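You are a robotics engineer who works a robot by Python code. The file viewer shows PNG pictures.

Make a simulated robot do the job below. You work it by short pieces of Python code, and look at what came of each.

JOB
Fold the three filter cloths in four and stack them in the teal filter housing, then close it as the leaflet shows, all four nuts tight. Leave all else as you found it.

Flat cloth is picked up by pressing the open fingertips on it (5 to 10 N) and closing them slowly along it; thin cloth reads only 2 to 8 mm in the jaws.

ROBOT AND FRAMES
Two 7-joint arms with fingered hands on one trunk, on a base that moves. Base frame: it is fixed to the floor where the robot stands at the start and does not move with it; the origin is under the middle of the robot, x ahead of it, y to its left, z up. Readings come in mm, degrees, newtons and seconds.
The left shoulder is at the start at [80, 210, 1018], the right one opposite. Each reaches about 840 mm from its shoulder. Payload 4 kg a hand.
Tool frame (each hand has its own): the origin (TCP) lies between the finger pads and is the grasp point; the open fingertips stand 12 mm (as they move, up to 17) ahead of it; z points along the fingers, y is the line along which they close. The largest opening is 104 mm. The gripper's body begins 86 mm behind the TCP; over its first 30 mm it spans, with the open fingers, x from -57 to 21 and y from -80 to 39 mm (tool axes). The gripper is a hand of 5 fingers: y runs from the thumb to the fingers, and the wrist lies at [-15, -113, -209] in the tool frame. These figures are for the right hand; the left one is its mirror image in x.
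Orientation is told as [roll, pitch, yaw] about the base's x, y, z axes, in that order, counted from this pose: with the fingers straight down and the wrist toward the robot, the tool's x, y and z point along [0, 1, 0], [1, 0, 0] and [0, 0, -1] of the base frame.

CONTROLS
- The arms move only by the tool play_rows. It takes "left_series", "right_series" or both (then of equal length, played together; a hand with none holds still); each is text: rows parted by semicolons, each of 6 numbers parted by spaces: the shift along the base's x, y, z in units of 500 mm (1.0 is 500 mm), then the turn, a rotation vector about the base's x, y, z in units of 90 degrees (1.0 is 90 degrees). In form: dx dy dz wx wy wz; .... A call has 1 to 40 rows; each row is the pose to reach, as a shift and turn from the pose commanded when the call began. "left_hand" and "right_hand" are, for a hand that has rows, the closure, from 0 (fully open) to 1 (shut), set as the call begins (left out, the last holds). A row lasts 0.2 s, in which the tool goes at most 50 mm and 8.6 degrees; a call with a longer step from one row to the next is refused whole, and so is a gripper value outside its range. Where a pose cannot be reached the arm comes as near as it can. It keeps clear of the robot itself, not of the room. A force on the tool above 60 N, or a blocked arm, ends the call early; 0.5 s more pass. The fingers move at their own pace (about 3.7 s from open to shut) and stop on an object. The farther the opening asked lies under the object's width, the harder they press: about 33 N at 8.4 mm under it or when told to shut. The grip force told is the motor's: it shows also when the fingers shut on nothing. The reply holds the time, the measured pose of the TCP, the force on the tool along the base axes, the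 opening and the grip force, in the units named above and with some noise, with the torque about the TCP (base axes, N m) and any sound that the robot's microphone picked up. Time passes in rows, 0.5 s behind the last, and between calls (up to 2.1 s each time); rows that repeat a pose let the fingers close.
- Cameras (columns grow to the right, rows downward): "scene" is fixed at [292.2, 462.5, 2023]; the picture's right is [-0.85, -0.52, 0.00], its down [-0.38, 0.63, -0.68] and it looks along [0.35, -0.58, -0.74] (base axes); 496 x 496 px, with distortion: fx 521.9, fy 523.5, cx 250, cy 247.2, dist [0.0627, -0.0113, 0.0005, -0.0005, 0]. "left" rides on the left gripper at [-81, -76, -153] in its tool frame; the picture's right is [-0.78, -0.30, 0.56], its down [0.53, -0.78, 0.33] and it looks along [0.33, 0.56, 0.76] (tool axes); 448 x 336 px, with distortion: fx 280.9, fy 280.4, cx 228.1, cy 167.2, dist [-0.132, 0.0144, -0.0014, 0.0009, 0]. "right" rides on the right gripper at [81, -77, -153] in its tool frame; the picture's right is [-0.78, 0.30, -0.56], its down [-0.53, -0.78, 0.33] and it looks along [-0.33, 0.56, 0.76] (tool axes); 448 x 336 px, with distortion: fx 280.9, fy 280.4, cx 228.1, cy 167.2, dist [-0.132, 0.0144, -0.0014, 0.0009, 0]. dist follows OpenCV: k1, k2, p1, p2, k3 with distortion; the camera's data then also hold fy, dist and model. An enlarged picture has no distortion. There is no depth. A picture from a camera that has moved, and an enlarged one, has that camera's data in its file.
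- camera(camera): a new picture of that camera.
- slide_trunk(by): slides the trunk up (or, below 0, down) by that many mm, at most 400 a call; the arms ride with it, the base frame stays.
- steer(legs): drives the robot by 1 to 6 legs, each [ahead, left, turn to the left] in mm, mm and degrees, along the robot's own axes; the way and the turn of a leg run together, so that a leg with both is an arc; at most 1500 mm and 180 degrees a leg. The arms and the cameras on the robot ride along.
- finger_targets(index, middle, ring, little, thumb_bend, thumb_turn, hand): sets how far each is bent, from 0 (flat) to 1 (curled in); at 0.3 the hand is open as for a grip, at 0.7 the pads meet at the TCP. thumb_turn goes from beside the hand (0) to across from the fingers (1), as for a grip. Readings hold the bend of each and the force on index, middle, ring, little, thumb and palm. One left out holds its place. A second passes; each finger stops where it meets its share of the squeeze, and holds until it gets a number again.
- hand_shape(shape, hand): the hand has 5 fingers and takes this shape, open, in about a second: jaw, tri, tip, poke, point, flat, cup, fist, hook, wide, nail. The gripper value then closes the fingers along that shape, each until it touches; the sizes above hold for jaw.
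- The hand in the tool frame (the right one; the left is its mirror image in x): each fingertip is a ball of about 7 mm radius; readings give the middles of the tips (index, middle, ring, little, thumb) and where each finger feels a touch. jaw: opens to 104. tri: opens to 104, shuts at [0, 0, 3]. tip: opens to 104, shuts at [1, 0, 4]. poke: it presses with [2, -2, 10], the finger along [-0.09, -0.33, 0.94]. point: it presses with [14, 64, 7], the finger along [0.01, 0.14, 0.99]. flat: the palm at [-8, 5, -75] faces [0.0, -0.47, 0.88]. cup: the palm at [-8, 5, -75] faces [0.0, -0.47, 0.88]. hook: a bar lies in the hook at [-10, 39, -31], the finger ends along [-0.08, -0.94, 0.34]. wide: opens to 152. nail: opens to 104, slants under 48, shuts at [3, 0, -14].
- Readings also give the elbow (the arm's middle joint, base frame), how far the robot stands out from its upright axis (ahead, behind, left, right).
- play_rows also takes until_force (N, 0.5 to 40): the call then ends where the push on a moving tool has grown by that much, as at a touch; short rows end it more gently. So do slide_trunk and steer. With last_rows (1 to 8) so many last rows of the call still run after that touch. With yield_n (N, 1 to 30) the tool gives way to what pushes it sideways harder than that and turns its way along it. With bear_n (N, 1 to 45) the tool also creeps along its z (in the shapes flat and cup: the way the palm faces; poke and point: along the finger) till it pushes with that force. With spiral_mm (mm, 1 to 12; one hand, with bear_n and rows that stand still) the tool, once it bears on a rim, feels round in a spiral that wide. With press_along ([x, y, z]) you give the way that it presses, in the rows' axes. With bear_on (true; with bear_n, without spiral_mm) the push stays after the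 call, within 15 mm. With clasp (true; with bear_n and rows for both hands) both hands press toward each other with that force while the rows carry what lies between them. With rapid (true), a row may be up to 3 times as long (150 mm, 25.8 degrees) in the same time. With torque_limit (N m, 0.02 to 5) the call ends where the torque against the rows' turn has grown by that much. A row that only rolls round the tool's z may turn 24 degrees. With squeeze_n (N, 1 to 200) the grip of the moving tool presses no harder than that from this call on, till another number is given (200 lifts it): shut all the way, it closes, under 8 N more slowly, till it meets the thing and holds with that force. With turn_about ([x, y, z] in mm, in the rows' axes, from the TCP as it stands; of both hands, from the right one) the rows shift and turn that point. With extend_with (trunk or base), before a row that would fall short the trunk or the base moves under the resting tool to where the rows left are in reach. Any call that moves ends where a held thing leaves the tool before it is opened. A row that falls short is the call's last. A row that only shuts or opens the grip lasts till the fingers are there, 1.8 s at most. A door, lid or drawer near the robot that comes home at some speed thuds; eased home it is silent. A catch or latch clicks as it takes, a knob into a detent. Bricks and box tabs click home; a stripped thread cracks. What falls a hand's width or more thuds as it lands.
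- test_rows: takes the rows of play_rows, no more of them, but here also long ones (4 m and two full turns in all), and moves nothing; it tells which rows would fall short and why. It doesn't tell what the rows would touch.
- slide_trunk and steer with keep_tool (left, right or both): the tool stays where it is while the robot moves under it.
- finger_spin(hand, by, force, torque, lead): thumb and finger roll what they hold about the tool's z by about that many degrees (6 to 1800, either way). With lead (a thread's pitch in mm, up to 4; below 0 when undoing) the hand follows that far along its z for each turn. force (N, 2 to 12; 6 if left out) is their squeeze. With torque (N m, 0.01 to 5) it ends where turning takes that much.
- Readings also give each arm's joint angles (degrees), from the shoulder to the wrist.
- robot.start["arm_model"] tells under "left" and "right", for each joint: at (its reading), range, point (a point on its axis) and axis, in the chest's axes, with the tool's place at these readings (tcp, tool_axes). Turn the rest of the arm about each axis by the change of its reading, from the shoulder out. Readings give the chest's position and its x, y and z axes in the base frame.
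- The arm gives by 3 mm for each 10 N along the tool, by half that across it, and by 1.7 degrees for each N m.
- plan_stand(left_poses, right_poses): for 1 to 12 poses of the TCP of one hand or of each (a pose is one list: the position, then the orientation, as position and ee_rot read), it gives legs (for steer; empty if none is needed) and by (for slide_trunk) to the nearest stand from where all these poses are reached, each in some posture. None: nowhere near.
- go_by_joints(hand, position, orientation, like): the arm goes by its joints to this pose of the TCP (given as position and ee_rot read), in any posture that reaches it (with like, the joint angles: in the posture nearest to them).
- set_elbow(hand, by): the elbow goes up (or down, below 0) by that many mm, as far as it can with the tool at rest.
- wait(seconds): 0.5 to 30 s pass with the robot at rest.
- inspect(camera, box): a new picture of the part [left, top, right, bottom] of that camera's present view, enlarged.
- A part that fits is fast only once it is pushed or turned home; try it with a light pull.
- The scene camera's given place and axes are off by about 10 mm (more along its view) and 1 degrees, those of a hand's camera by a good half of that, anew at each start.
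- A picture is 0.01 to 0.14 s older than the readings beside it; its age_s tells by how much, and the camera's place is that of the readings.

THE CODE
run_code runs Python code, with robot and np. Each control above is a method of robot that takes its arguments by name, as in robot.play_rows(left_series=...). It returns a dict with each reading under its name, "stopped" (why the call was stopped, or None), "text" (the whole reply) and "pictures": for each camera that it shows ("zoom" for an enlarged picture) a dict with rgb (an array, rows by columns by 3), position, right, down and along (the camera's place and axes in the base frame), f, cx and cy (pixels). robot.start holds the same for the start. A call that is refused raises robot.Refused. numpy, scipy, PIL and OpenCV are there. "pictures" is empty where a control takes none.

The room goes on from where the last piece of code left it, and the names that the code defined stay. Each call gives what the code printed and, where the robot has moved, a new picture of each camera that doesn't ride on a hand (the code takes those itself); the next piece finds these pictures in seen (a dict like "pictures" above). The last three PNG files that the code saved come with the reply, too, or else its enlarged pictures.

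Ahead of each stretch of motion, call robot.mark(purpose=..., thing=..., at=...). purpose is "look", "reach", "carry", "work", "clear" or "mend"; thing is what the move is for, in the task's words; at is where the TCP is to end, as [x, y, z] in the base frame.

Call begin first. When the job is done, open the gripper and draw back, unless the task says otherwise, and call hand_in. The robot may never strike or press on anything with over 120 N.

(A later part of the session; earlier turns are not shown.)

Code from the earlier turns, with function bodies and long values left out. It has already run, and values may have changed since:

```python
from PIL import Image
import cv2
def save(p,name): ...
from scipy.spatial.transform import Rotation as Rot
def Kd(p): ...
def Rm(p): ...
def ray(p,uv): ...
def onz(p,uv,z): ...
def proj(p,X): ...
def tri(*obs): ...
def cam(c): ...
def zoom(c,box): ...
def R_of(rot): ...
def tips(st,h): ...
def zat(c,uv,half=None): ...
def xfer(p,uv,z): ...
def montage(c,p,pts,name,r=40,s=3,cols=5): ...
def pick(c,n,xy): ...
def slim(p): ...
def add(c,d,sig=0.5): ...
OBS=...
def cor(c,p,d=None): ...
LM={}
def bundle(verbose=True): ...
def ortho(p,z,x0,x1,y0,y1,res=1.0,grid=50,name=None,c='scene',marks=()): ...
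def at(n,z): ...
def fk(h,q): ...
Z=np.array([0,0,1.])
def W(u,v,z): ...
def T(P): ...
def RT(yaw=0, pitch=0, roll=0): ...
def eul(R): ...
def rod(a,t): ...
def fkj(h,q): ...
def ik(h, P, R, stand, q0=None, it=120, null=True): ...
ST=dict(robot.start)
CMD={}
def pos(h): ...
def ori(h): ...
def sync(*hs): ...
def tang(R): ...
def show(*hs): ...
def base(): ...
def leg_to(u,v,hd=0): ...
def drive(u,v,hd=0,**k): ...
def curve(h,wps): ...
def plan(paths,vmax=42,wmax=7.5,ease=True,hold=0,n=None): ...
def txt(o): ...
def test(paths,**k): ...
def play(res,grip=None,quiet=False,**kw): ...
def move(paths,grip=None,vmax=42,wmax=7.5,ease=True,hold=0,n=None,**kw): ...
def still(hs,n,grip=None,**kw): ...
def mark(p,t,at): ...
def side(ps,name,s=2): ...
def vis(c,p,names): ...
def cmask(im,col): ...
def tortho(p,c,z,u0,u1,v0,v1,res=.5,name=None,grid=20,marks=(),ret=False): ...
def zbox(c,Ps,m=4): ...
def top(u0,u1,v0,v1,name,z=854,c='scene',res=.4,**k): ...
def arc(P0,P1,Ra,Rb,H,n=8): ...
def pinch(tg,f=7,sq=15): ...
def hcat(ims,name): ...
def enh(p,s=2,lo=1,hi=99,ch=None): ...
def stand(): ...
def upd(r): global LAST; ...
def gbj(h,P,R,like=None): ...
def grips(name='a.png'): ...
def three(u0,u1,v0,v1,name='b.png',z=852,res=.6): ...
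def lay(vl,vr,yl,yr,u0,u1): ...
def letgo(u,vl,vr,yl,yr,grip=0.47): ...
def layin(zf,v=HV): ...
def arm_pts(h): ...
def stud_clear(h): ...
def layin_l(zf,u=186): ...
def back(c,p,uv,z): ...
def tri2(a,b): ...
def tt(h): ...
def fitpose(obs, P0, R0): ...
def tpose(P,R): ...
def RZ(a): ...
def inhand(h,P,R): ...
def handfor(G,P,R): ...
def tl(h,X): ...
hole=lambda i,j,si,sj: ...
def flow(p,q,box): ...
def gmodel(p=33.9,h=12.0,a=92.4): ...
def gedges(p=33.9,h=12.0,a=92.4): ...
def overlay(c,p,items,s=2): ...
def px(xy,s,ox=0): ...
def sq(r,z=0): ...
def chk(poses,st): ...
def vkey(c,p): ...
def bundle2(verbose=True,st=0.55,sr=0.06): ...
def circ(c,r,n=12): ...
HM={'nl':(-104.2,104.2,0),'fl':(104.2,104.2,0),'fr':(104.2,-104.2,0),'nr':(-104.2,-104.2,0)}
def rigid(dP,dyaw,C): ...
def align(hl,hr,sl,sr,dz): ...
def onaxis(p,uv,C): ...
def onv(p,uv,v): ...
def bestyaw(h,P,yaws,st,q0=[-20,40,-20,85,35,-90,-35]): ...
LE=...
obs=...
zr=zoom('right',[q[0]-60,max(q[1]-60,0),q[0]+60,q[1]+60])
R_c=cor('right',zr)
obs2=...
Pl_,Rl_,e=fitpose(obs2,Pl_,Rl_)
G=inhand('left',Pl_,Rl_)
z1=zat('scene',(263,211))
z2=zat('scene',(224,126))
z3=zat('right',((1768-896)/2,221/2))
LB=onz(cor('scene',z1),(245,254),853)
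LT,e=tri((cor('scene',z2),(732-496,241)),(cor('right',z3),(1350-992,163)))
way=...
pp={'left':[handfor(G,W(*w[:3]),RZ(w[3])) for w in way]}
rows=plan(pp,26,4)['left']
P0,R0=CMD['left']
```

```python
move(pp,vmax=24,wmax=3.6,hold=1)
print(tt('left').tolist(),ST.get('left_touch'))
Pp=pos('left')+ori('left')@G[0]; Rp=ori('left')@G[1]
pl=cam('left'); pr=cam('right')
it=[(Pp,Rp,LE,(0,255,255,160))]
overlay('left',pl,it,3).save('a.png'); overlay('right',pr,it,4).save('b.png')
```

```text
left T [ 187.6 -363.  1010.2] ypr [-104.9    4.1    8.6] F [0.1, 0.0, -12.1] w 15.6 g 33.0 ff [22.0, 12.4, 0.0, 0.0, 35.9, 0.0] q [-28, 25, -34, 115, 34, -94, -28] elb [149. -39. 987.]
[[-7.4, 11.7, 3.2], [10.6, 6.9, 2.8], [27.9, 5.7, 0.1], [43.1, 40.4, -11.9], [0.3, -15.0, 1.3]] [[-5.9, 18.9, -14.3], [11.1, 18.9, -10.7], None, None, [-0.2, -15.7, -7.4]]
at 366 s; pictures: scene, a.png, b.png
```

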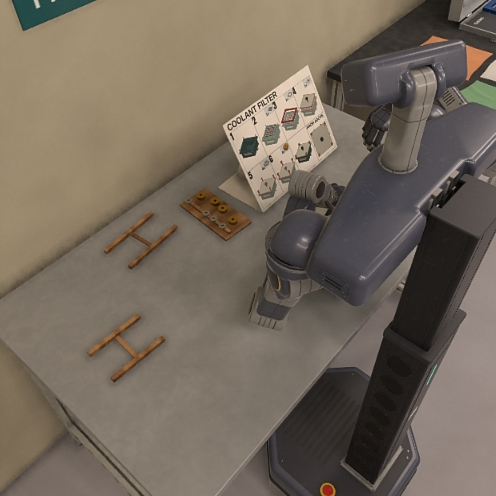

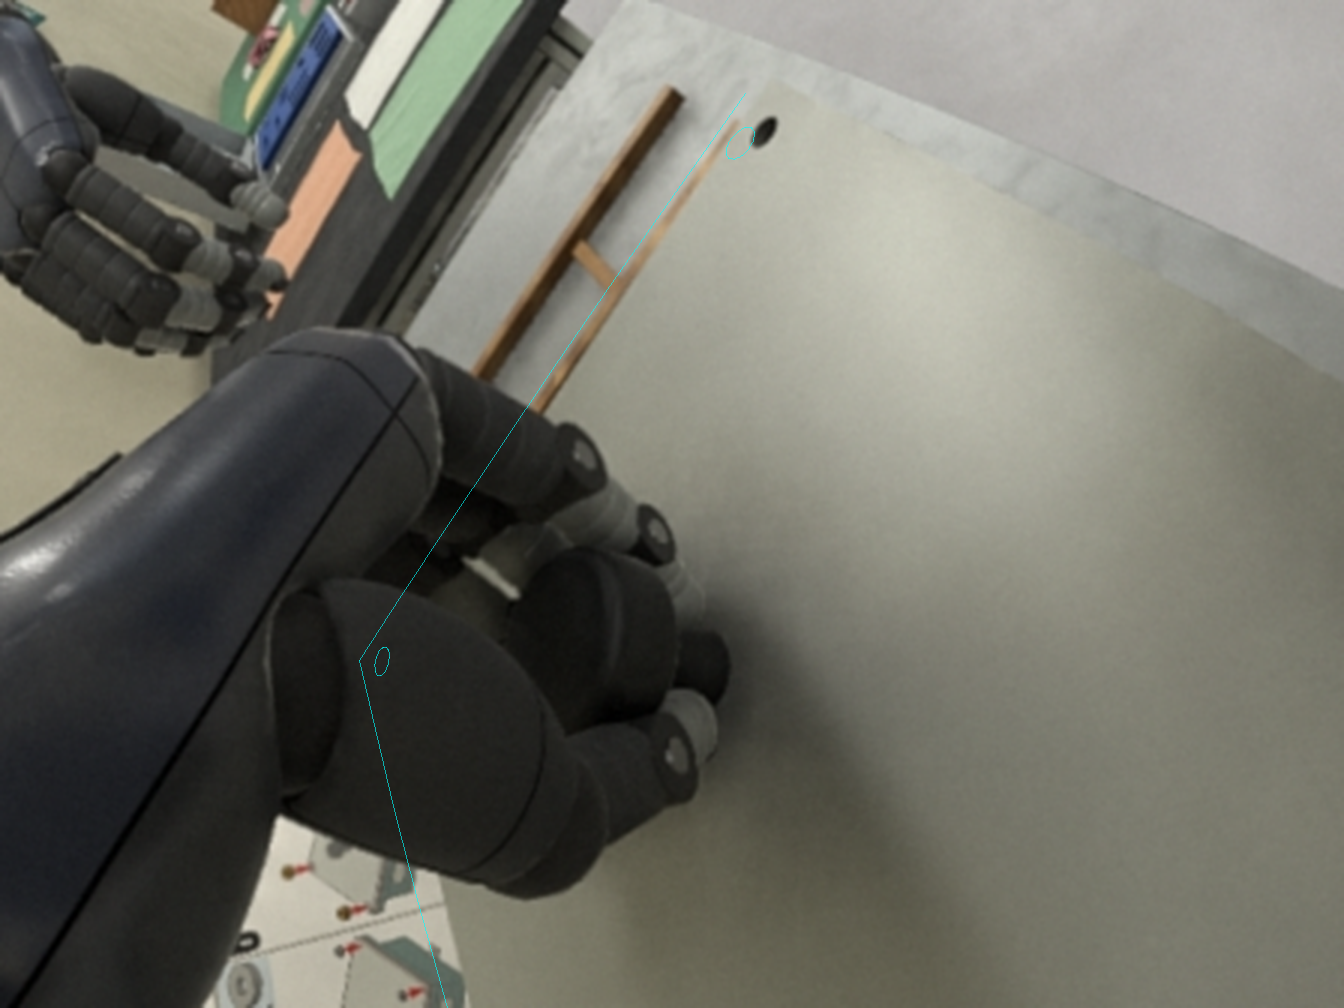

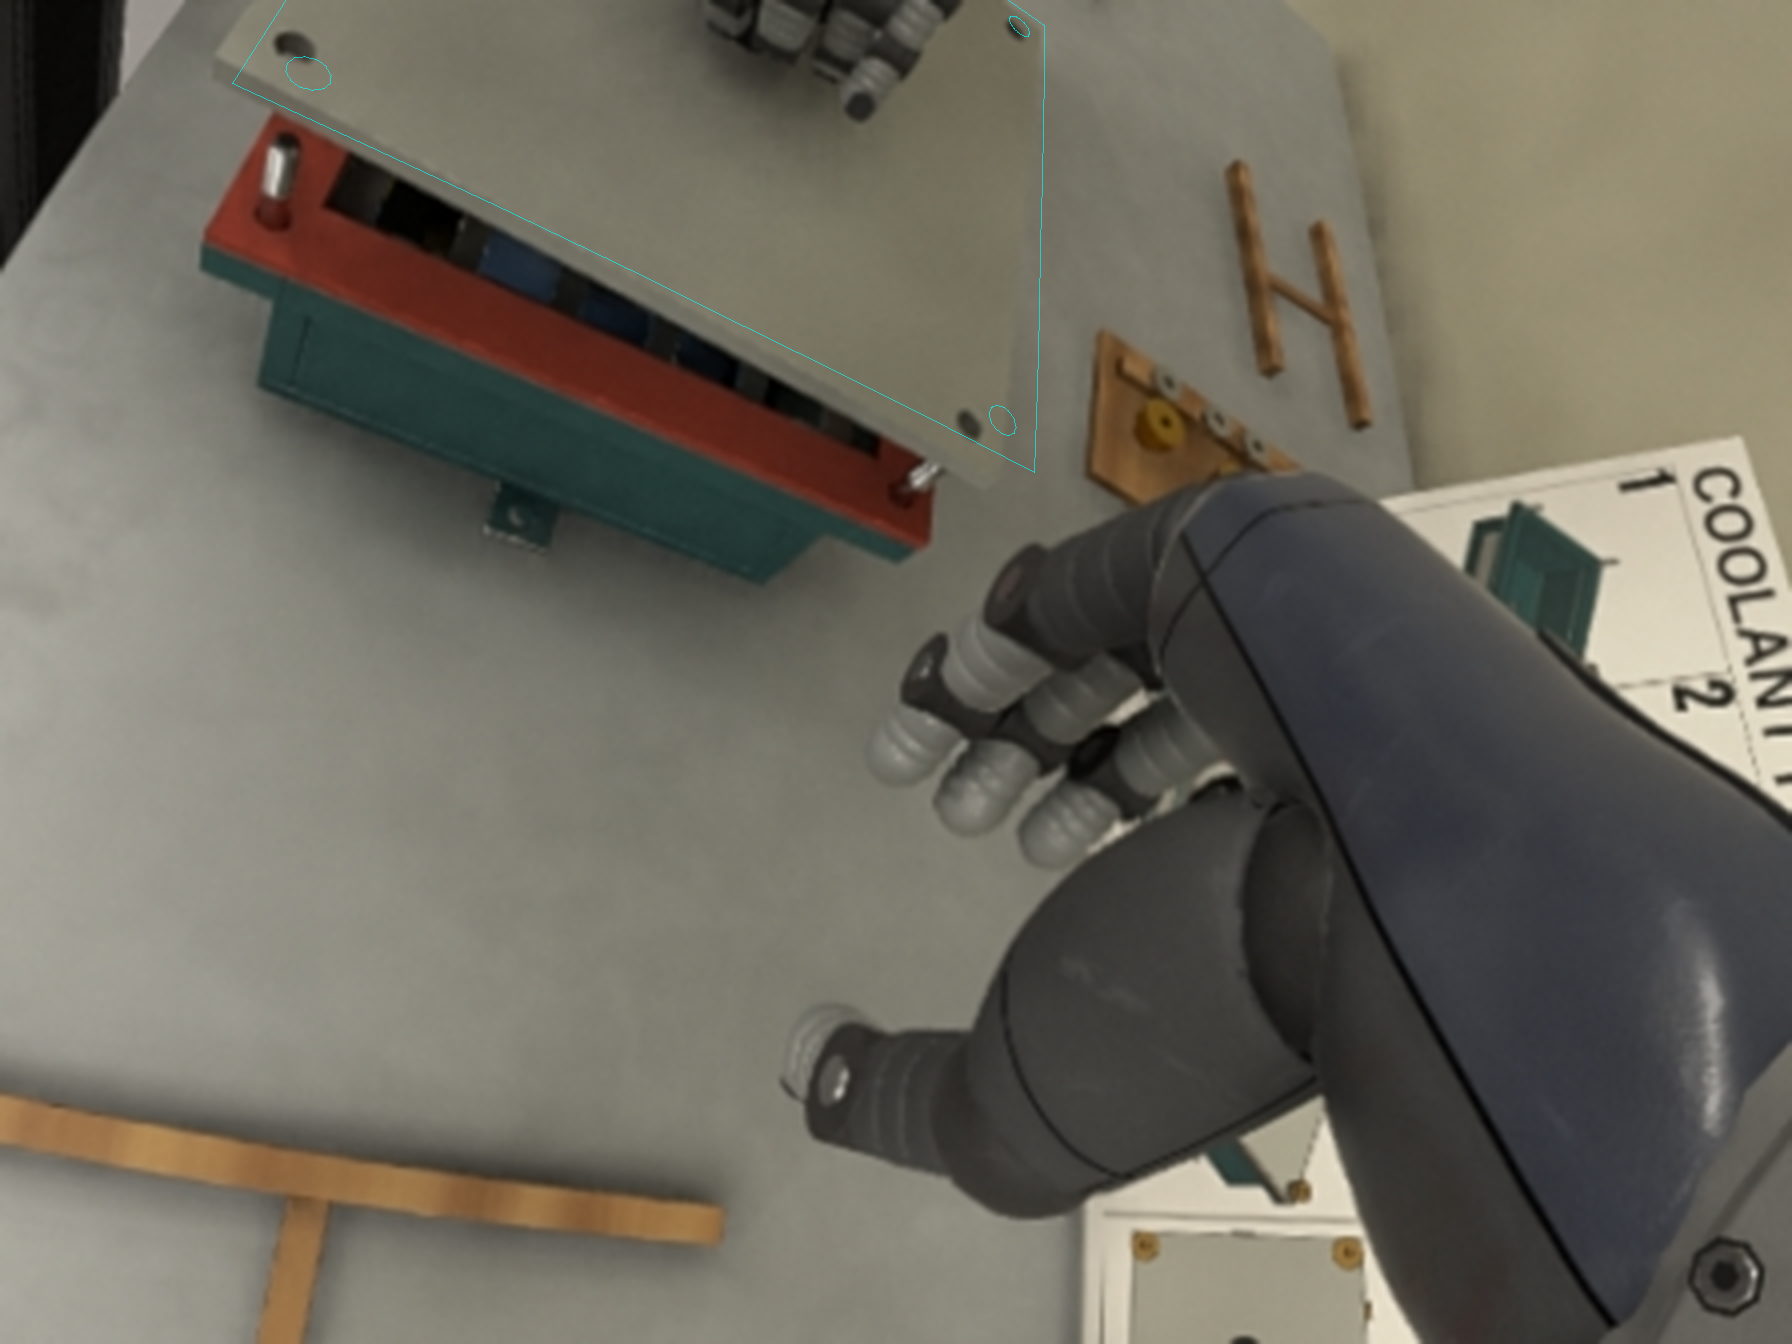

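```python
def blob(z,uv,rmax=70,dark=True):
    g=cv2.GaussianBlur(z['rgb'].astype(np.float32),(0,0),1.0); H,Wd=g.shape[:2]
    yy,xx=np.mgrid[:H,:Wd]; d=np.hypot(xx-uv[0],yy-uv[1])
    ring=g[(d>rmax*0.55)&(d<rmax*0.75)]; bg=np.median(ring,axis=0)
    df=np.linalg.norm(g-bg,axis=2); m=(df>0.14*np.linalg.norm(bg))&(d<rmax)
    m=cv2.morphologyEx(m.astype(np.uint8),cv2.MORPH_OPEN,np.ones((3,3),np.uint8))
    n,lab,st,ce=cv2.connectedComponentsWithStats(m)
    c=[(np.hypot(*(ce[i]-uv)),i) for i in range(1,n) if st[i,4]>60]
    if not c: return None
    i=min(c)[1]; ct=max(cv2.findContours((lab==i).astype(np.uint8),cv2.RETR_EXTERNAL,cv2.CHAIN_APPROX_NONE)[0],key=len)
    hull=np.zeros((H,Wd),np.uint8); cv2.fillConvexPoly(hull,cv2.convexHull(ct),1); ct=max(cv2.findContours(hull,cv2.RETR_EXTERNAL,cv2.CHAIN_APPROX_NONE)[0],key=len)
    return cv2.fitEllipse(ct)
def holes(spec,name='a.png',rmax=60):
    obs=[];tiles=[]
    for c,p,uv,m in spec:
        z=zat(c,uv); q=xfer(p,uv,z); e=blob(z,q,rmax)
        im=cv2.resize(z['rgb'],None,fx=3,fy=3,interpolation=cv2.INTER_CUBIC)
        if e: cv2.ellipse(im,((e[0][0]*3+1,e[0][1]*3+1),(e[1][0]*3,e[1][1]*3),e[2]),(255,0,255),1); obs.append((cor(c,z),np.array(e[0]),m))
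        tiles.append(Image.fromarray(im).crop((int(q[0]*3-210),int(q[1]*3-210),int(q[0]*3+210),int(q[1]*3+210))))
    hcat(tiles,name); return obs
# model names follow the lid: world nr = model fr, world fr = model fl, world fl = model nl
obs=holes([('left',pl,px((764,131),3),HM['fr']),('right',pr,px((295,45),4),HM['fr']),('right',pr,px((969,423),4),HM['fl']),('right',pr,px((1017,29),4),HM['nl'])])
Pl_,Rl_,e=fitpose(obs,Pp,Rp); print(tpose(Pl_,Rl_),e,tl('left',Pl_))
KN=circ((0,0,0),9.7,24)+circ((0,0,24),20,24)+circ((0,0,38),19,24)
zl=zoom('left',[140,130,320,265]); overlay('left',zl,[(Pl_,Rl_,KN,(0,255,255,160))],3).save('b.png')
```

```text
(array([ 186.1, -361.8,  998.9]), array([-91.1,   1.4,  -2.5])) [0.2 0.2 0.2 0.1] [-3.4 -1.7 10.8]
at 366 s; pictures: a.png, b.png
```

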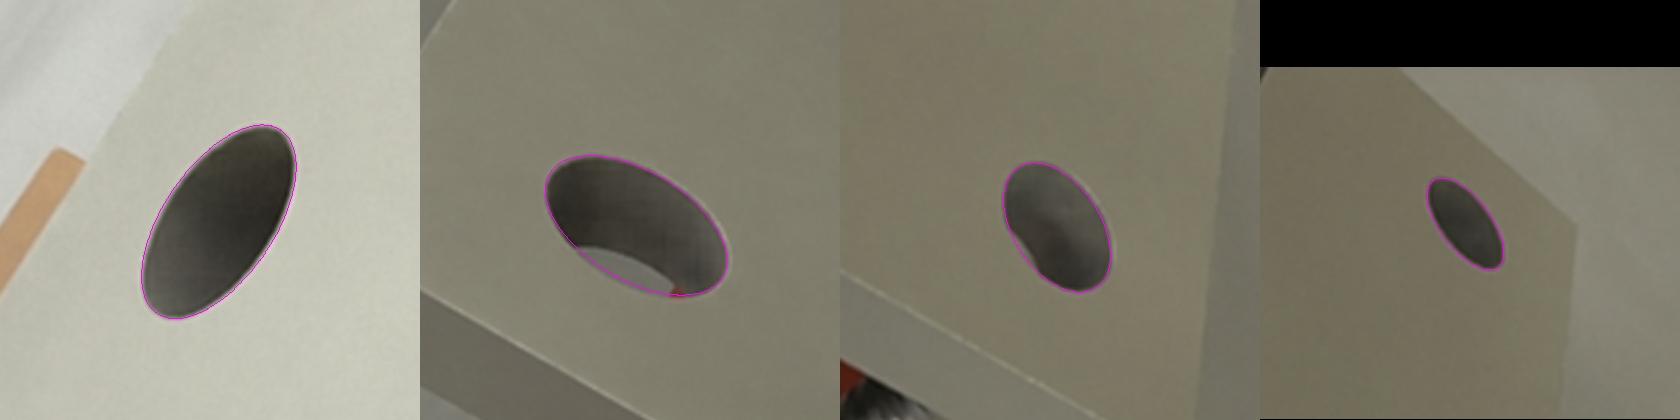

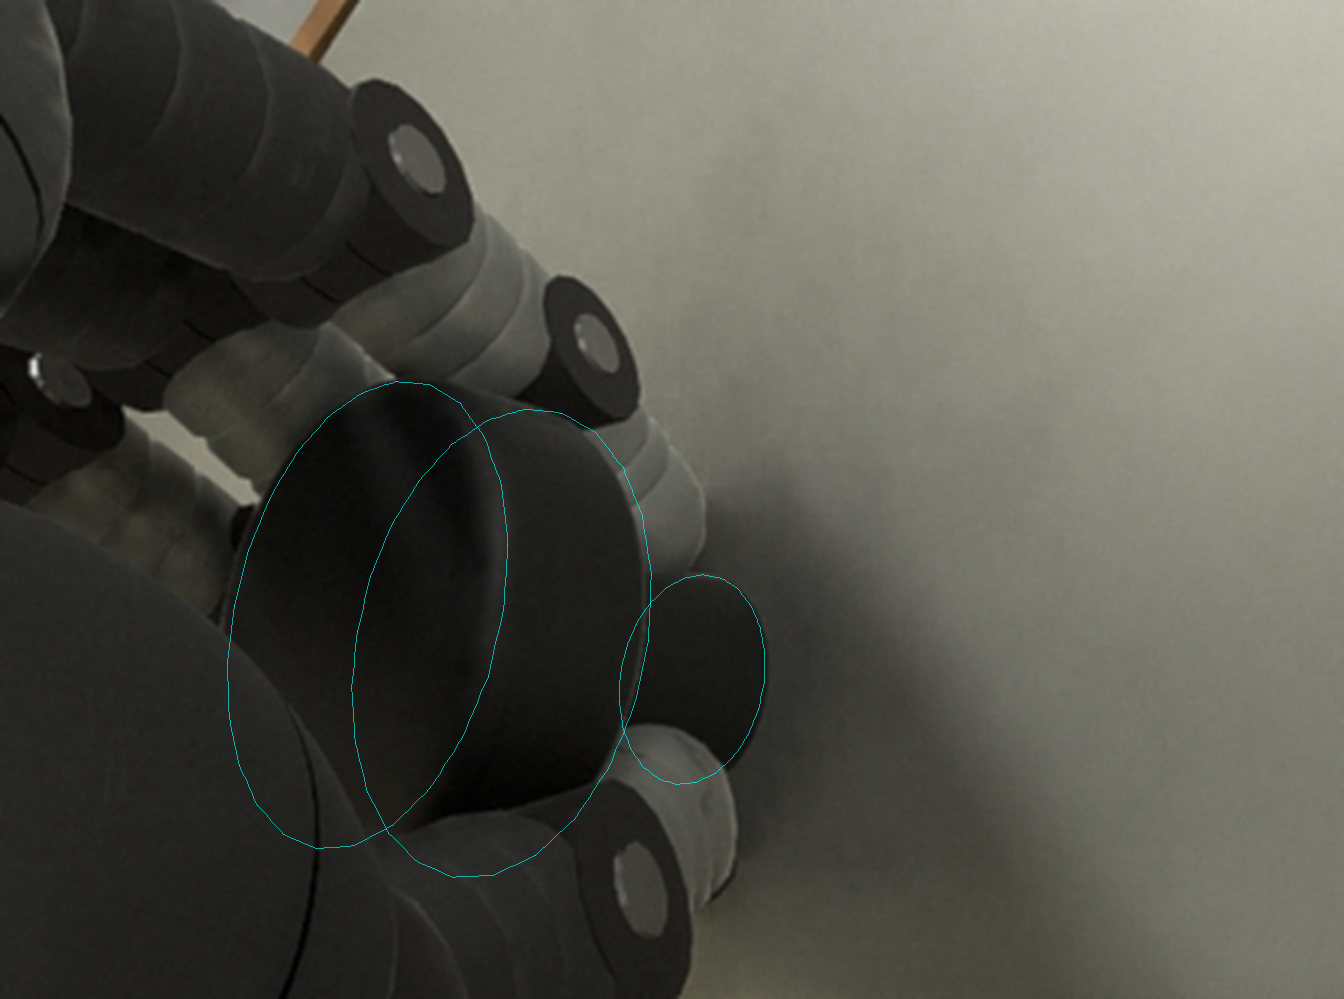

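```python
SO={o[3]:o for o in OBS if o[0]=='right' and o[3] in('s_nr','s_fr','s_fl')}
SR={n:onz(cor('right',o[1]),o[2],975.4) for n,o in SO.items()}; print({n:(T(v).round(1),T(LM[n]).round(1)) for n,v in SR.items()})
def planar(pairs):
    A=np.array([m[:2] for m,_ in pairs],float); B=np.array([T(p)[:2] for _,p in pairs]); a0,b0=A.mean(0),B.mean(0); A-=a0; B=B-b0
    th=np.arctan2((A[:,0]*B[:,1]-A[:,1]*B[:,0]).sum(),(A*B).sum()); c,s=np.cos(th),np.sin(th)
    return b0-np.array([c*a0[0]-s*a0[1],s*a0[0]+c*a0[1]]),np.degrees(th)
c0,y0=planar([(HM['fr'],SR['s_nr']),(HM['fl'],SR['s_fr']),(HM['nl'],SR['s_fl'])]); print(c0,y0)
G=inhand('left',Pl_,Rl_); sync('left')
move({'left':[handfor(G,W(c0[0],c0[1],994),RZ(y0)),handfor(G,W(c0[0],c0[1],988),RZ(y0))]},vmax=4,wmax=1,hold=2)
def lidmeas(name='a.png'):
    Pp=pos('left')+ori('left')@G[0]; Rp=ori('left')@G[1]; pl=cam('left'); pr=cam('right'); spec=[]
    for c,p,k in(('left',pl,'fr'),('right',pr,'fr'),('right',pr,'fl'),('right',pr,'nl')): spec.append((c,p,proj(cor(c,p),Pp+Rp@np.array(HM[k]))[0],HM[k]))
    obs=holes(spec,name,70); P,R,e=fitpose(obs,Pp,Rp); print('pred',tpose(Pp,Rp),'meas',tpose(P,R),e,tl('left',P)); return P,R
Pl_,Rl_=lidmeas()
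```

```text
{'s_fr': (array([ 292.5, -467.6,  975.4]), array([ 293.3, -467.7,  975.3])), 's_fl': (array([ 291.2, -259.3,  975.4]), array([ 292.3, -259.3,  975.4])), 's_nr': (array([  84.1, -469.1,  975.4]), array([  84.9, -468.7,  975.4]))}
[ 187.62466272 -364.17242403] -89.61931347860178
left T [ 188.8 -364.9  998.9] ypr [-103.9    4.5   11.5] F [0.3, -0.1, -10.7] w 15.6 g 32.6 ff [22.6, 10.7, 0.0, 0.0, 38.9, 0.0] q [-27, 21, -36, 116, 29, -91, -30] elb [135. -30. 981.]
pred (array([ 187.9, -363.8,  987.5]), array([-89.9,   0.3,   0.2])) meas (array([ 187.8, -363.9,  987.4]), array([-87.4,  -0.3,  -0.4])) [0.4 0.3 0.3 0.1] [-3.5 -1.6 10.9]
at 368 s; pictures: scene, a.png
```

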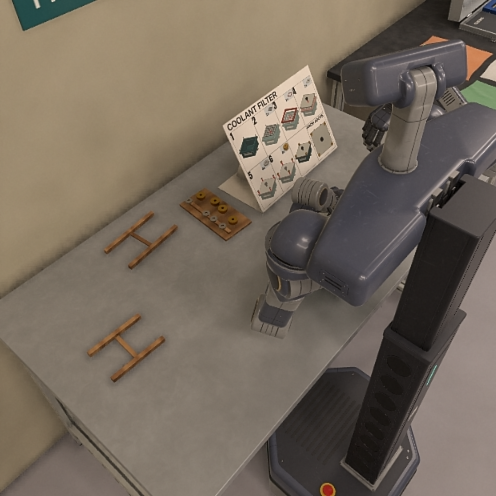

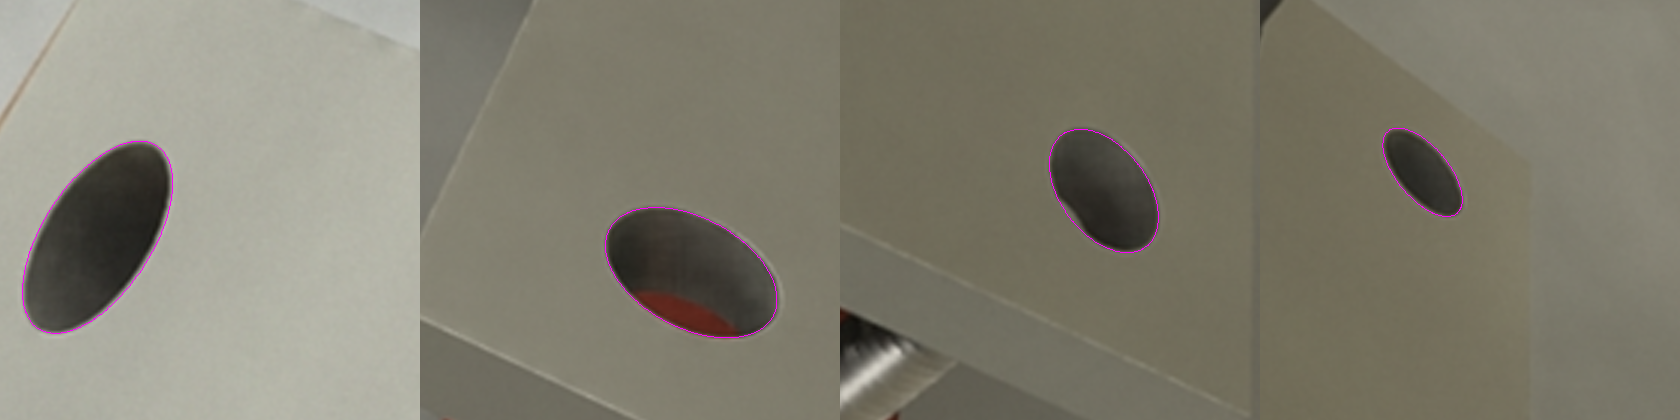

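```python
G=inhand('left',Pl_,Rl_)
Pl_,Rl_=lidmeas()
upd(robot.wait(seconds=0.5)); print(ST['time_s'],tt('left').tolist())
Pl_,Rl_=lidmeas()
```

```text
pred (array([ 187.8, -363.9,  987.4]), array([-87.4,  -0.3,  -0.4])) meas (array([ 187.8, -363.9,  987.4]), array([-87.4,  -0.3,  -0.4])) [0.4 0.3 0.3 0.1] [-3.5 -1.6 10.9]
368.3 [[-4.1, 11.9, 3.0], [13.9, 5.7, 2.1], [27.9, 5.7, 0.1], [43.1, 40.4, -11.9], [0.2, -14.7, 1.3]]
pred (array([ 187.8, -363.9,  987.5]), array([-87.4,  -0.3,  -0.4])) meas (array([ 188.7, -364.2,  987.7]), array([-85.3,  -0.5,  -0.4])) [0.4 0.3 0.2 0.1] [-2.6 -1.5 10.9]
at 368 s; pictures: scene, a.png
```

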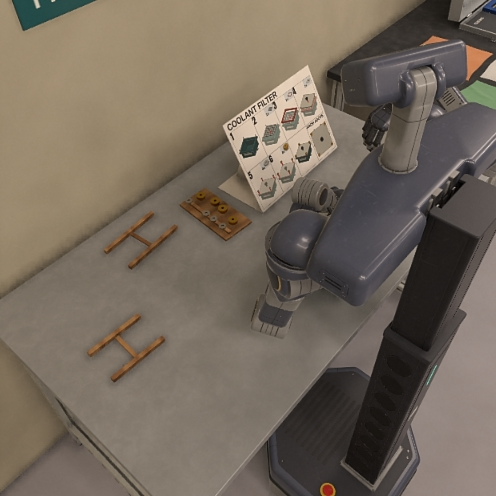

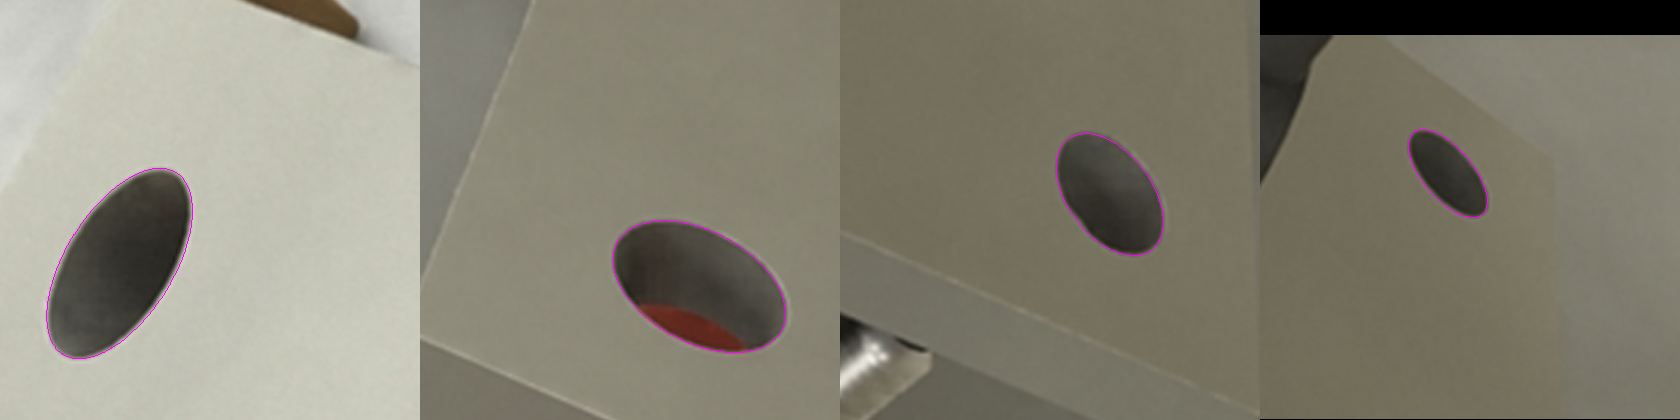

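```python
for i in range(3):
    G=inhand('left',Pl_,Rl_); y1=tpose(Pl_,Rl_)[1][0]
    upd(robot.wait(seconds=0.5)); print(ST['time_s'],tt('left')[[0,1,4]].tolist(),ST['left_finger forces'])
    Pl_,Rl_=lidmeas()
    if abs(tpose(Pl_,Rl_)[1][0]-y1)<0.15: break
```

```text
368.8 [[-5.9, 12.2, 3.1], [12.3, 6.2, 2.4], [0.2, -14.7, 1.3]] [22.0, 13.8, 0.1, 0.1, 38.3, 0.1]
pred (array([ 188.8, -364.2,  987.7]), array([-85.3,  -0.5,  -0.4])) meas (array([ 188.4, -364. ,  987.6]), array([-86.7,  -0.3,  -0.4])) [0.4 0.3 0.2 0.1] [-3.  -1.6 10.9]
369.3 [[-5.9, 12.2, 3.1], [12.3, 6.2, 2.4], [0.2, -14.7, 1.3]] [22.1, 13.7, 0.0, 0.0, 38.3, 0.0]
pred (array([ 188.3, -364. ,  987.6]), array([-86.7,  -0.3,  -0.4])) meas (array([ 188.3, -364. ,  987.6]), array([-86.6,  -0.3,  -0.4])) [0.3 0.3 0.2 0.1] [-2.9 -1.6 11. ]
at 369 s; pictures: scene, a.png
```

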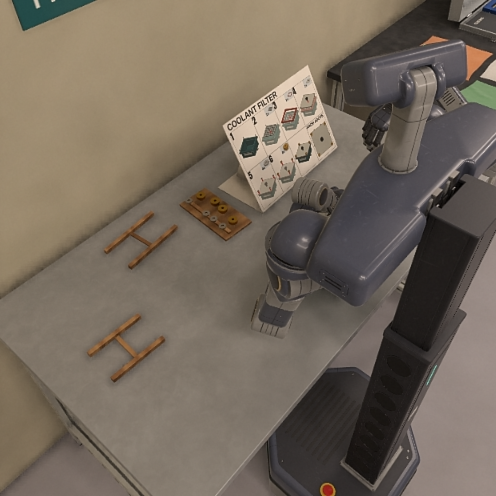

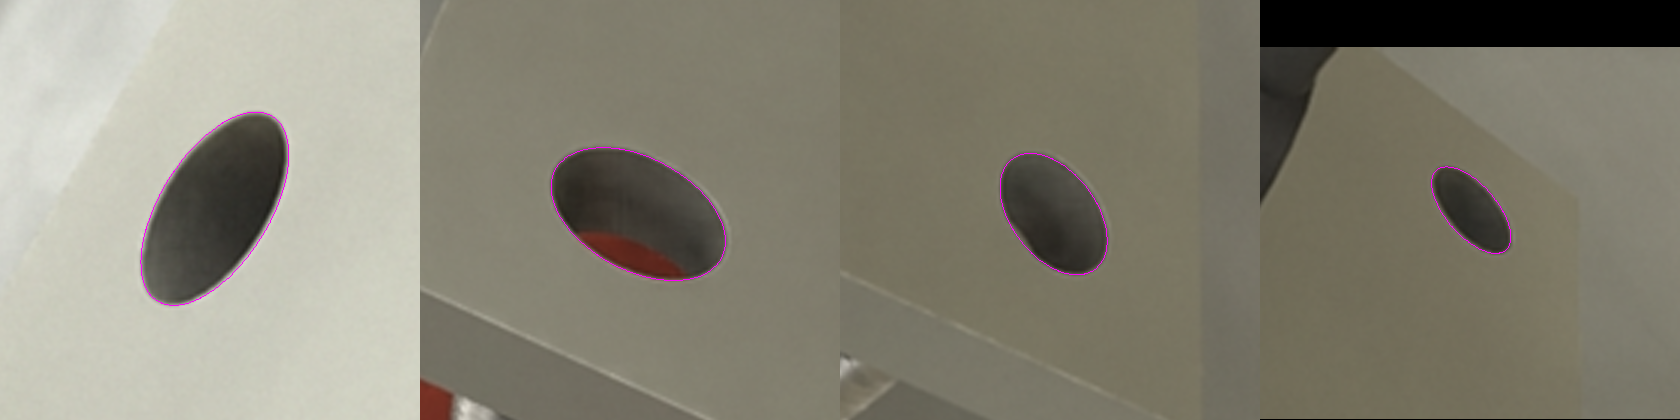

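```python
def herr(P,R): 
    Pt,Rt=W(c0[0],c0[1],0),RZ(y0); return np.array([np.linalg.norm((P+R@np.array(m)-R[:,2]*8-Pt-Rt@np.array(m))[:2]) for m in HM.values()]).round(1)
for i in range(3):
    G=inhand('left',Pl_,Rl_); sync('left')
    move({'left':[handfor(G,W(c0[0],c0[1],985.3),RZ(y0))]},vmax=2,wmax=0.9,hold=1)
    Pl_,Rl_=lidmeas(); e=herr(Pl_,Rl_); print(e)
    if e.max()<1.4: break
if e.max()<1.4:
    G=inhand('left',Pl_,Rl_); sync('left')
    move({'left':[handfor(G,W(c0[0],c0[1],983),RZ(y0)),handfor(G,W(c0[0],c0[1],968),RZ(y0))]},vmax=4,ease=False,until_force=7)
pl=cam('left'); pr=cam('right'); side([zoom('right',[30,0,290,150]),pl],'b.png',2)
```

```text
left T [ 187.4 -364.8  997.1] ypr [-106.6    4.2   12. ] F [0.2, -0.6, -11.8] w 16.1 g 33.0 ff [25.5, 10.9, 0.0, 0.0, 39.4, 0.0] q [-27, 21, -36, 116, 30, -91, -33] elb [136. -30. 981.]
pred (array([ 187.1, -363.9,  985.7]), array([-89.3,  -0.1,   0.1])) meas (array([ 186.7, -363.4,  985.7]), array([-91.7,   0.4,  -0.7])) [0.3 0.2 0.2 0.1] [-3.4 -1.9 10.8]
[4.2 5.8 6.8 5.4]
left T [ 188.2 -365.8  996.4] ypr [-104.6    4.6   12.6] F [-0.5, -0.9, -11.9] w 16.2 g 32.9 ff [23.7, 12.4, 0.0, 0.0, 37.9, 0.0] q [-27, 20, -36, 116, 28, -90, -31] elb [131. -28. 980.]
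pred (array([ 187.5, -364.6,  985. ]), array([-89.7,  -0.1,  -0.3])) meas (array([ 187.1, -364.2,  984.9]), array([-91.2,   0.3,  -0.2])) [0.4 0.3 0.3 0.1] [-3.9 -2.2 10.7]
[3.7 4.5 4.5 3.7]
left T [ 189.1 -365.6  996.7] ypr [-103.2    4.7   12.8] F [-1.0, 0.3, -12.8] w 16.1 g 32.8 ff [22.6, 10.5, 0.0, 0.1, 37.6, 0.1] q [-27, 20, -36, 117, 26, -90, -30] elb [129. -27. 979.]
pred (array([ 188. , -364.1,  985.2]), array([-89.8,   0.2,   0. ])) meas (array([ 188. , -364.2,  985.3]), array([-89.4,   0. ,  -0.1])) [0.2 0.2 0.1 0.1] [-3.9 -2.1 10.7]
[0.3 0.8 0.8 0.4]
left T [ 189.1 -365.5  979.1] ypr [-103.2    4.7   12.8] F [0.0, -1.7, -11.2] w 16.1 g 32.9 ff [24.5, 12.8, 0.1, 0.0, 36.2, 0.0] q [-26, 17, -37, 116, 25, -87, -33] elb [115. -18. 975.]
at 375 s; pictures: scene, a.png, b.png
```

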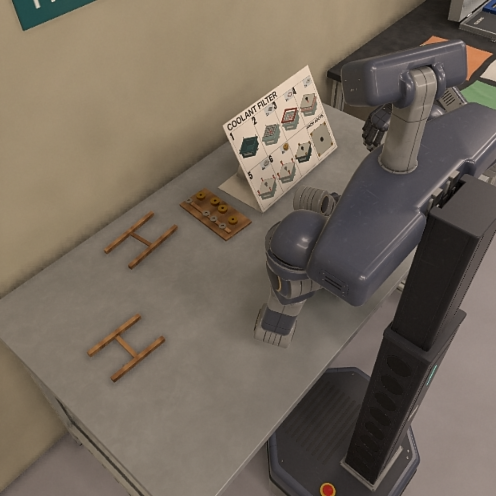

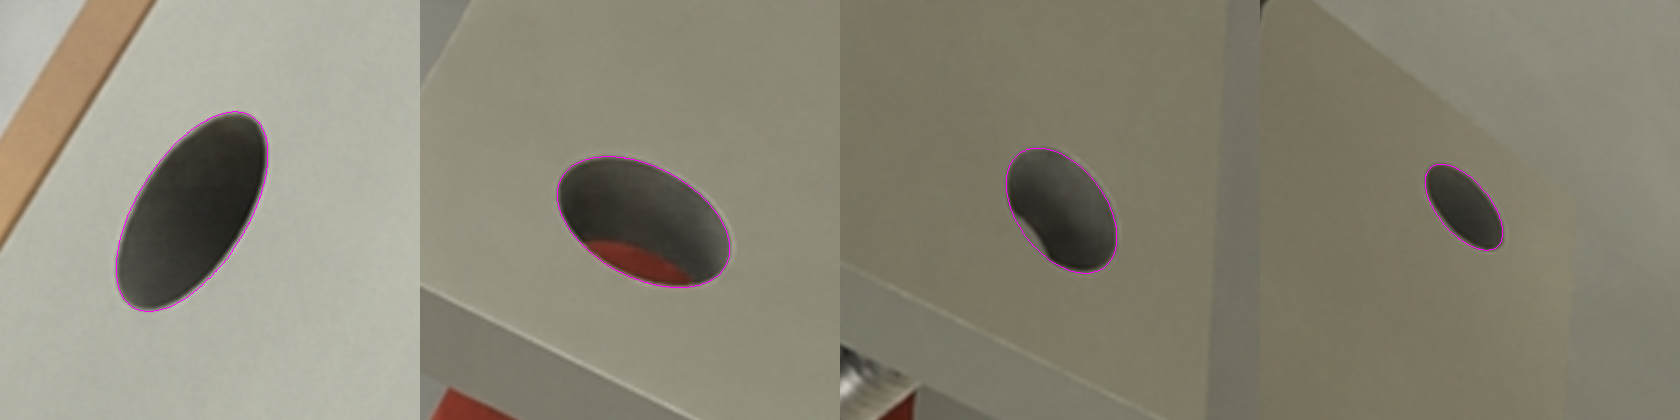

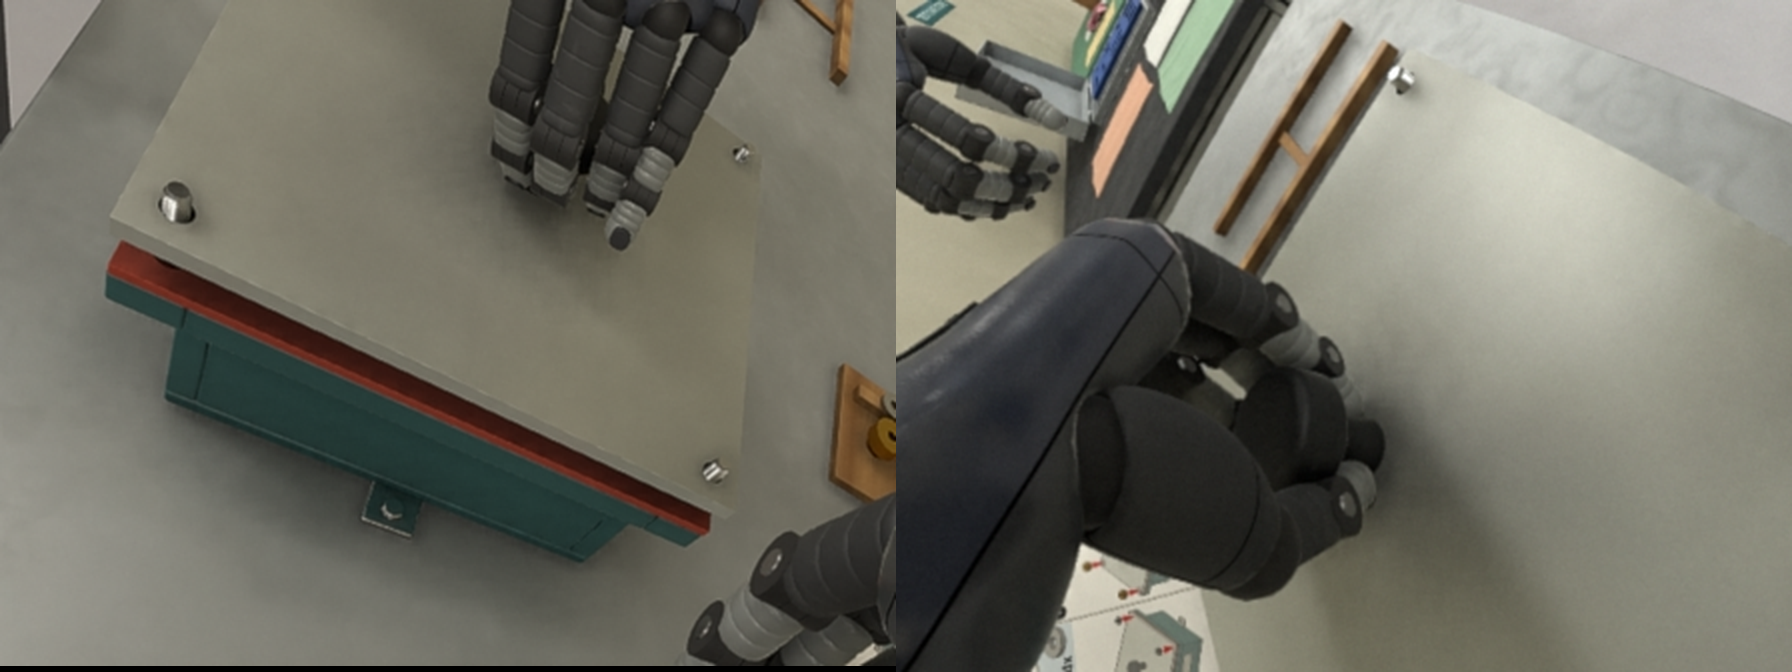

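```python
P0,R0=CMD['left']
move({'left':[(P0-Z*19,None)]},vmax=4,ease=False,hold=2)
print(ST.get('left_mean force'))
Pp=pos('left')+ori('left')@G[0]; print(T(Pp))
side([zoom('right',[30,0,290,150])],'b.png',3)
```

```text
left T [ 188.8 -365.6  964.7] ypr [-103.2    4.8   13.1] F [-0.4, -1.2, 0.0] w 15.9 g 33.0 ff [24.4, 13.3, 0.1, 0.1, 43.0, 0.0] q [-26, 14, -37, 115, 24, -84, -35] elb [103. -11. 972.]
[-0.45, -1.0, -0.89]
[ 187.73653137 -364.2022204   953.24146208]
at 376 s; pictures: scene, b.png
```

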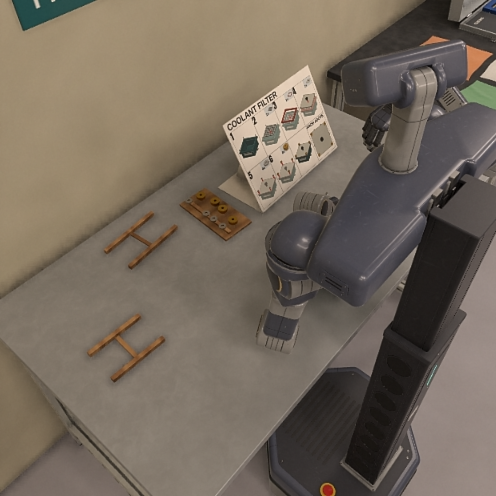

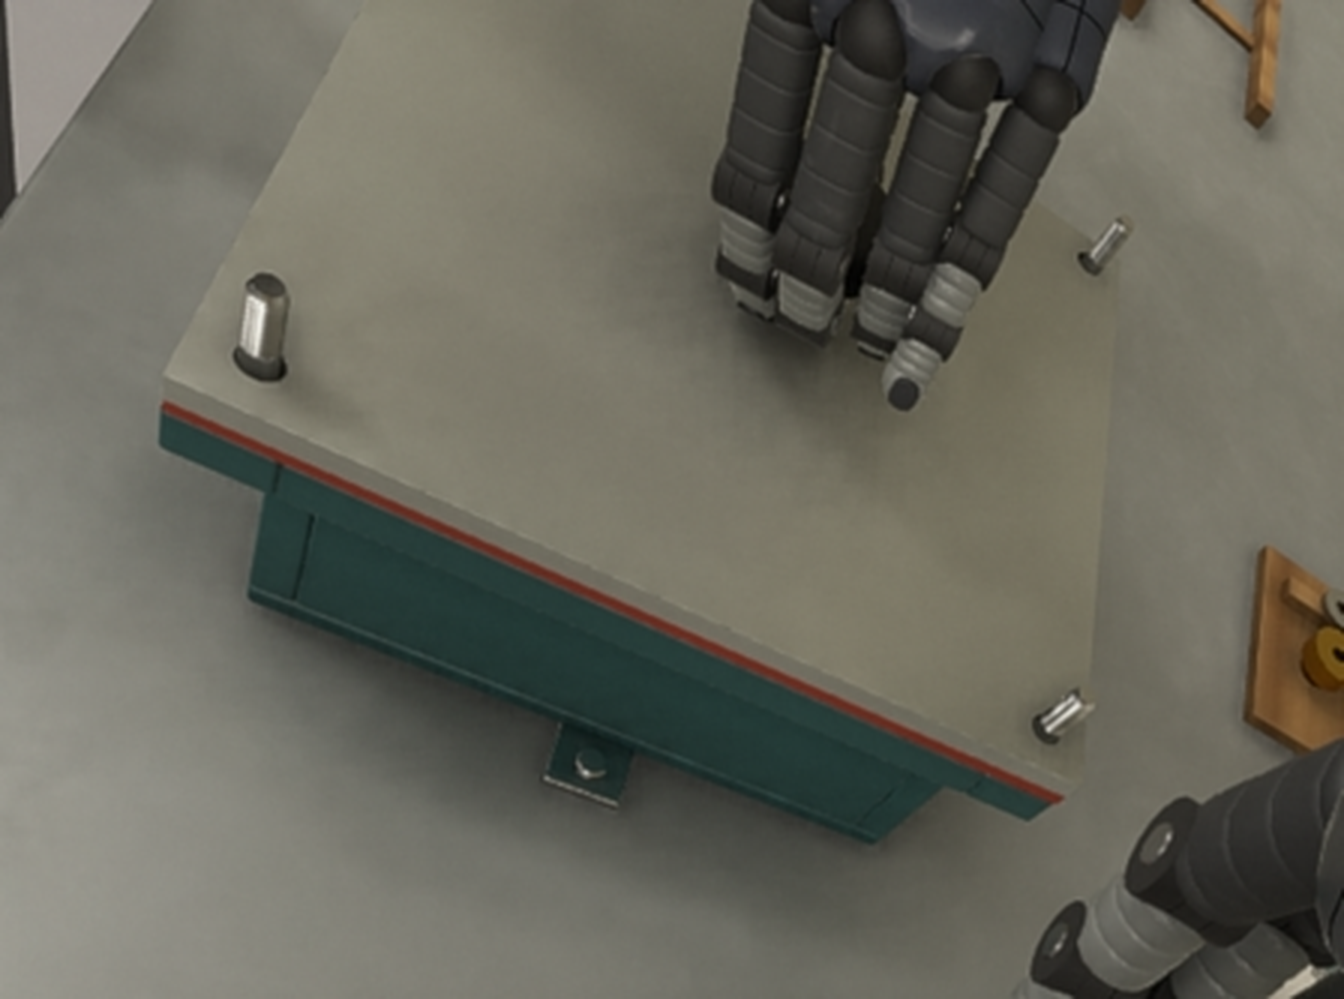

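```python
_=bundle2(False)
print({k:T(LM[k]).round(1).tolist() for k in LM if k[0] in 'sn' or k in('w1','w2','w3','w4')})
s=stand()
for cz in (1266,1220,1190):
    print(cz,bestyaw('left',W(668,-250,872),[-40,-50,-60],s[:3]+(cz,)),bestyaw('left',W(586,-246,872),[-60,-75,-90],s[:3]+(cz,)),bestyaw('left',W(653,-290,873),[-10,-30],s[:3]+(cz,)))
zs=zbox('scene',[W(a_,b_,860) for a_ in(465,690) for b_ in(-205,-335)])
tortho(zs,'scene',866.5,465,695,-340,-200,0.2,'a.png')
```

```text
{'s_fl': [292.1, -259.2, 975.4], 's_fr': [293.2, -467.6, 975.3], 's_nl': [83.8, -260.4, 975.5], 's_nr': [84.9, -468.7, 975.4], 'n1': [499.2, -279.2, 875.5], 'w1': [508.1, -242.0, 870.5], 'n2': [557.2, -294.6, 875.5], 'w2': [550.3, -246.6, 870.5], 'n3': [598.5, -303.1, 875.5], 'w3': [584.5, -248.4, 870.5], 'n4': [651.8, -292.6, 875.5], 'w4': [666.6, -252.9, 870.5]}
1266 [(-40, 0.0, 3, 5), (-50, 147.7, 0, 2), (-60, 196.7, 0, 2)] [(-60, 0.0, 39, 41), (-75, 0.0, 27, 29), (-90, 0.0, 0, 2)] [(-10, 0.0, 14, 16), (-30, 0.0, 12, 14)]
1220 [(-40, 0.0, 17, 19), (-50, 0.0, 4, 6), (-60, 150.4, 0, 2)] [(-60, 0.0, 45, 47), (-75, 0.0, 34, 36), (-90, 0.0, 16, 18)] [(-10, 0.0, 24, 26), (-30, 0.0, 23, 25)]
1190 [(-40, 0.0, 22, 24), (-50, 0.0, 12, 14), (-60, 66.7, 0, 2)] [(-60, 0.0, 42, 50), (-75, 0.0, 37, 39), (-90, 0.0, 21, 23)] [(-10, 0.0, 28, 30), (-30, 0.0, 27, 29)]
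at 376 s; pictures: a.png
```

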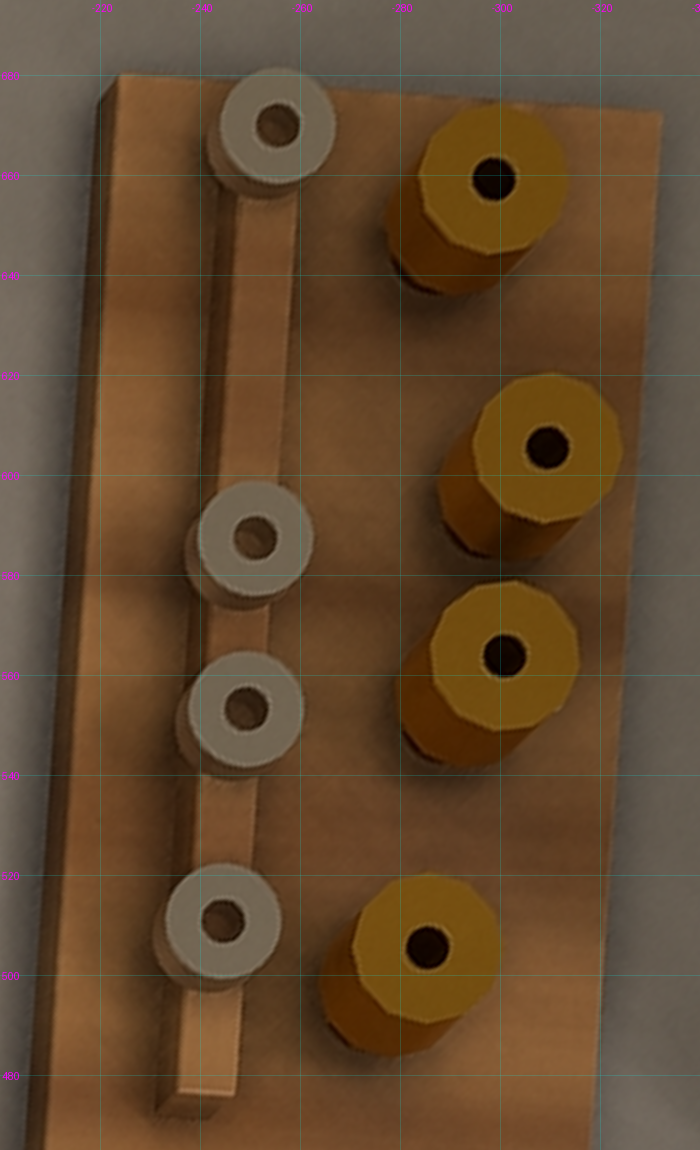

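```python
sync('left'); P0,R0=CMD['left']
mark('clear','lid',P0+Z*70)
still(['left'],6,grip=0.42)
w4=T(LM['w4'])
mark('reach','washer',W(w4[0],w4[1],872))
pp={'left':[(P0+Z*35,RT(-103,3,9)),(W(205,-358,1035),RT(-98,1,4)),(W(400,-285,1050),RT(-72,0,0)),(W(w4[0]-4,w4[1]+2,1010),RT(-48,0,0))]}
test(pp); move(pp)
upd(robot.hand_shape(shape='tip',hand='left')); print(tt('left').tolist(),ST['left_bend'],ST['left_gripper_width'])
upd(robot.slide_trunk(by=-76)); sync(); show(); print(base())
pl=cam('left'); pr=cam('right'); side([pl,pr],'a.png',2)
```

```text
left T [ 189.  -364.4  968. ] ypr [-103.3    4.5   13.1] F [1.1, 0.5, 3.2] w 63.1 g 0.0 ff [0.0, 0.1, 0.0, 0.0, 4.6, 0.0] q [-26, 15, -37, 115, 24, -85, -35] elb [106. -14. 973.]
15 rows: every row is in reach
left fingertips at the last pose, as now bent (base frame): [[1130.0, -482.0, 1002.0], [1144.0, -473.0, 1002.0], [1159.0, -465.0, 1006.0], [1173.0, -458.0, 1018.0], [1094.0, -413.0, 1003.0]]
left T [ 662.3 -250.4 1005.5] ypr [-48.3  -0.4  -0.1] F [0.0, 1.0, -0.9] w 59.8 g 0.1 ff [0.0, 0.1, 0.0, 0.1, 0.0, 0.0] q [-13, 72, -12, 27, 31, -66, -32] elb [ 320.  -56. 1154.]
[[0.0, 57.2, 3.5], [8.7, -4.5, -46.1], [24.4, -7.4, -50.1], [37.1, -8.6, -55.7], [-0.6, -59.0, 1.8]] [0.31, 0.92, 0.92, 0.93, 0.33, 0.98] 97.3
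left T [ 662.1 -250.   930.5] ypr [-48.3  -0.2  -0. ] F [0.0, -1.1, -0.2] w 102.1 g 0.0 ff [0.0, 0.1, 0.1, 0.0, 0.0, 0.0] q [-13, 72, -13, 28, 31, -67, -32] elb [ 320.  -55. 1077.]
right T [ 232.5 -643.7  989.8] ypr [74.7 -0.3  0. ] F [0.1, -2.8, -0.4] w 38.2 g 0.0 ff [0.0, 0.0, 0.0, 0.1, 0.0, 0.0] q [107, 71, -69, 95, 110, -109, -80] elb [ -52. -682. 1084.]
(array([ -30.7, -207.5]), -0.3, 1190.3)
at 386 s; pictures: scene, a.png
```

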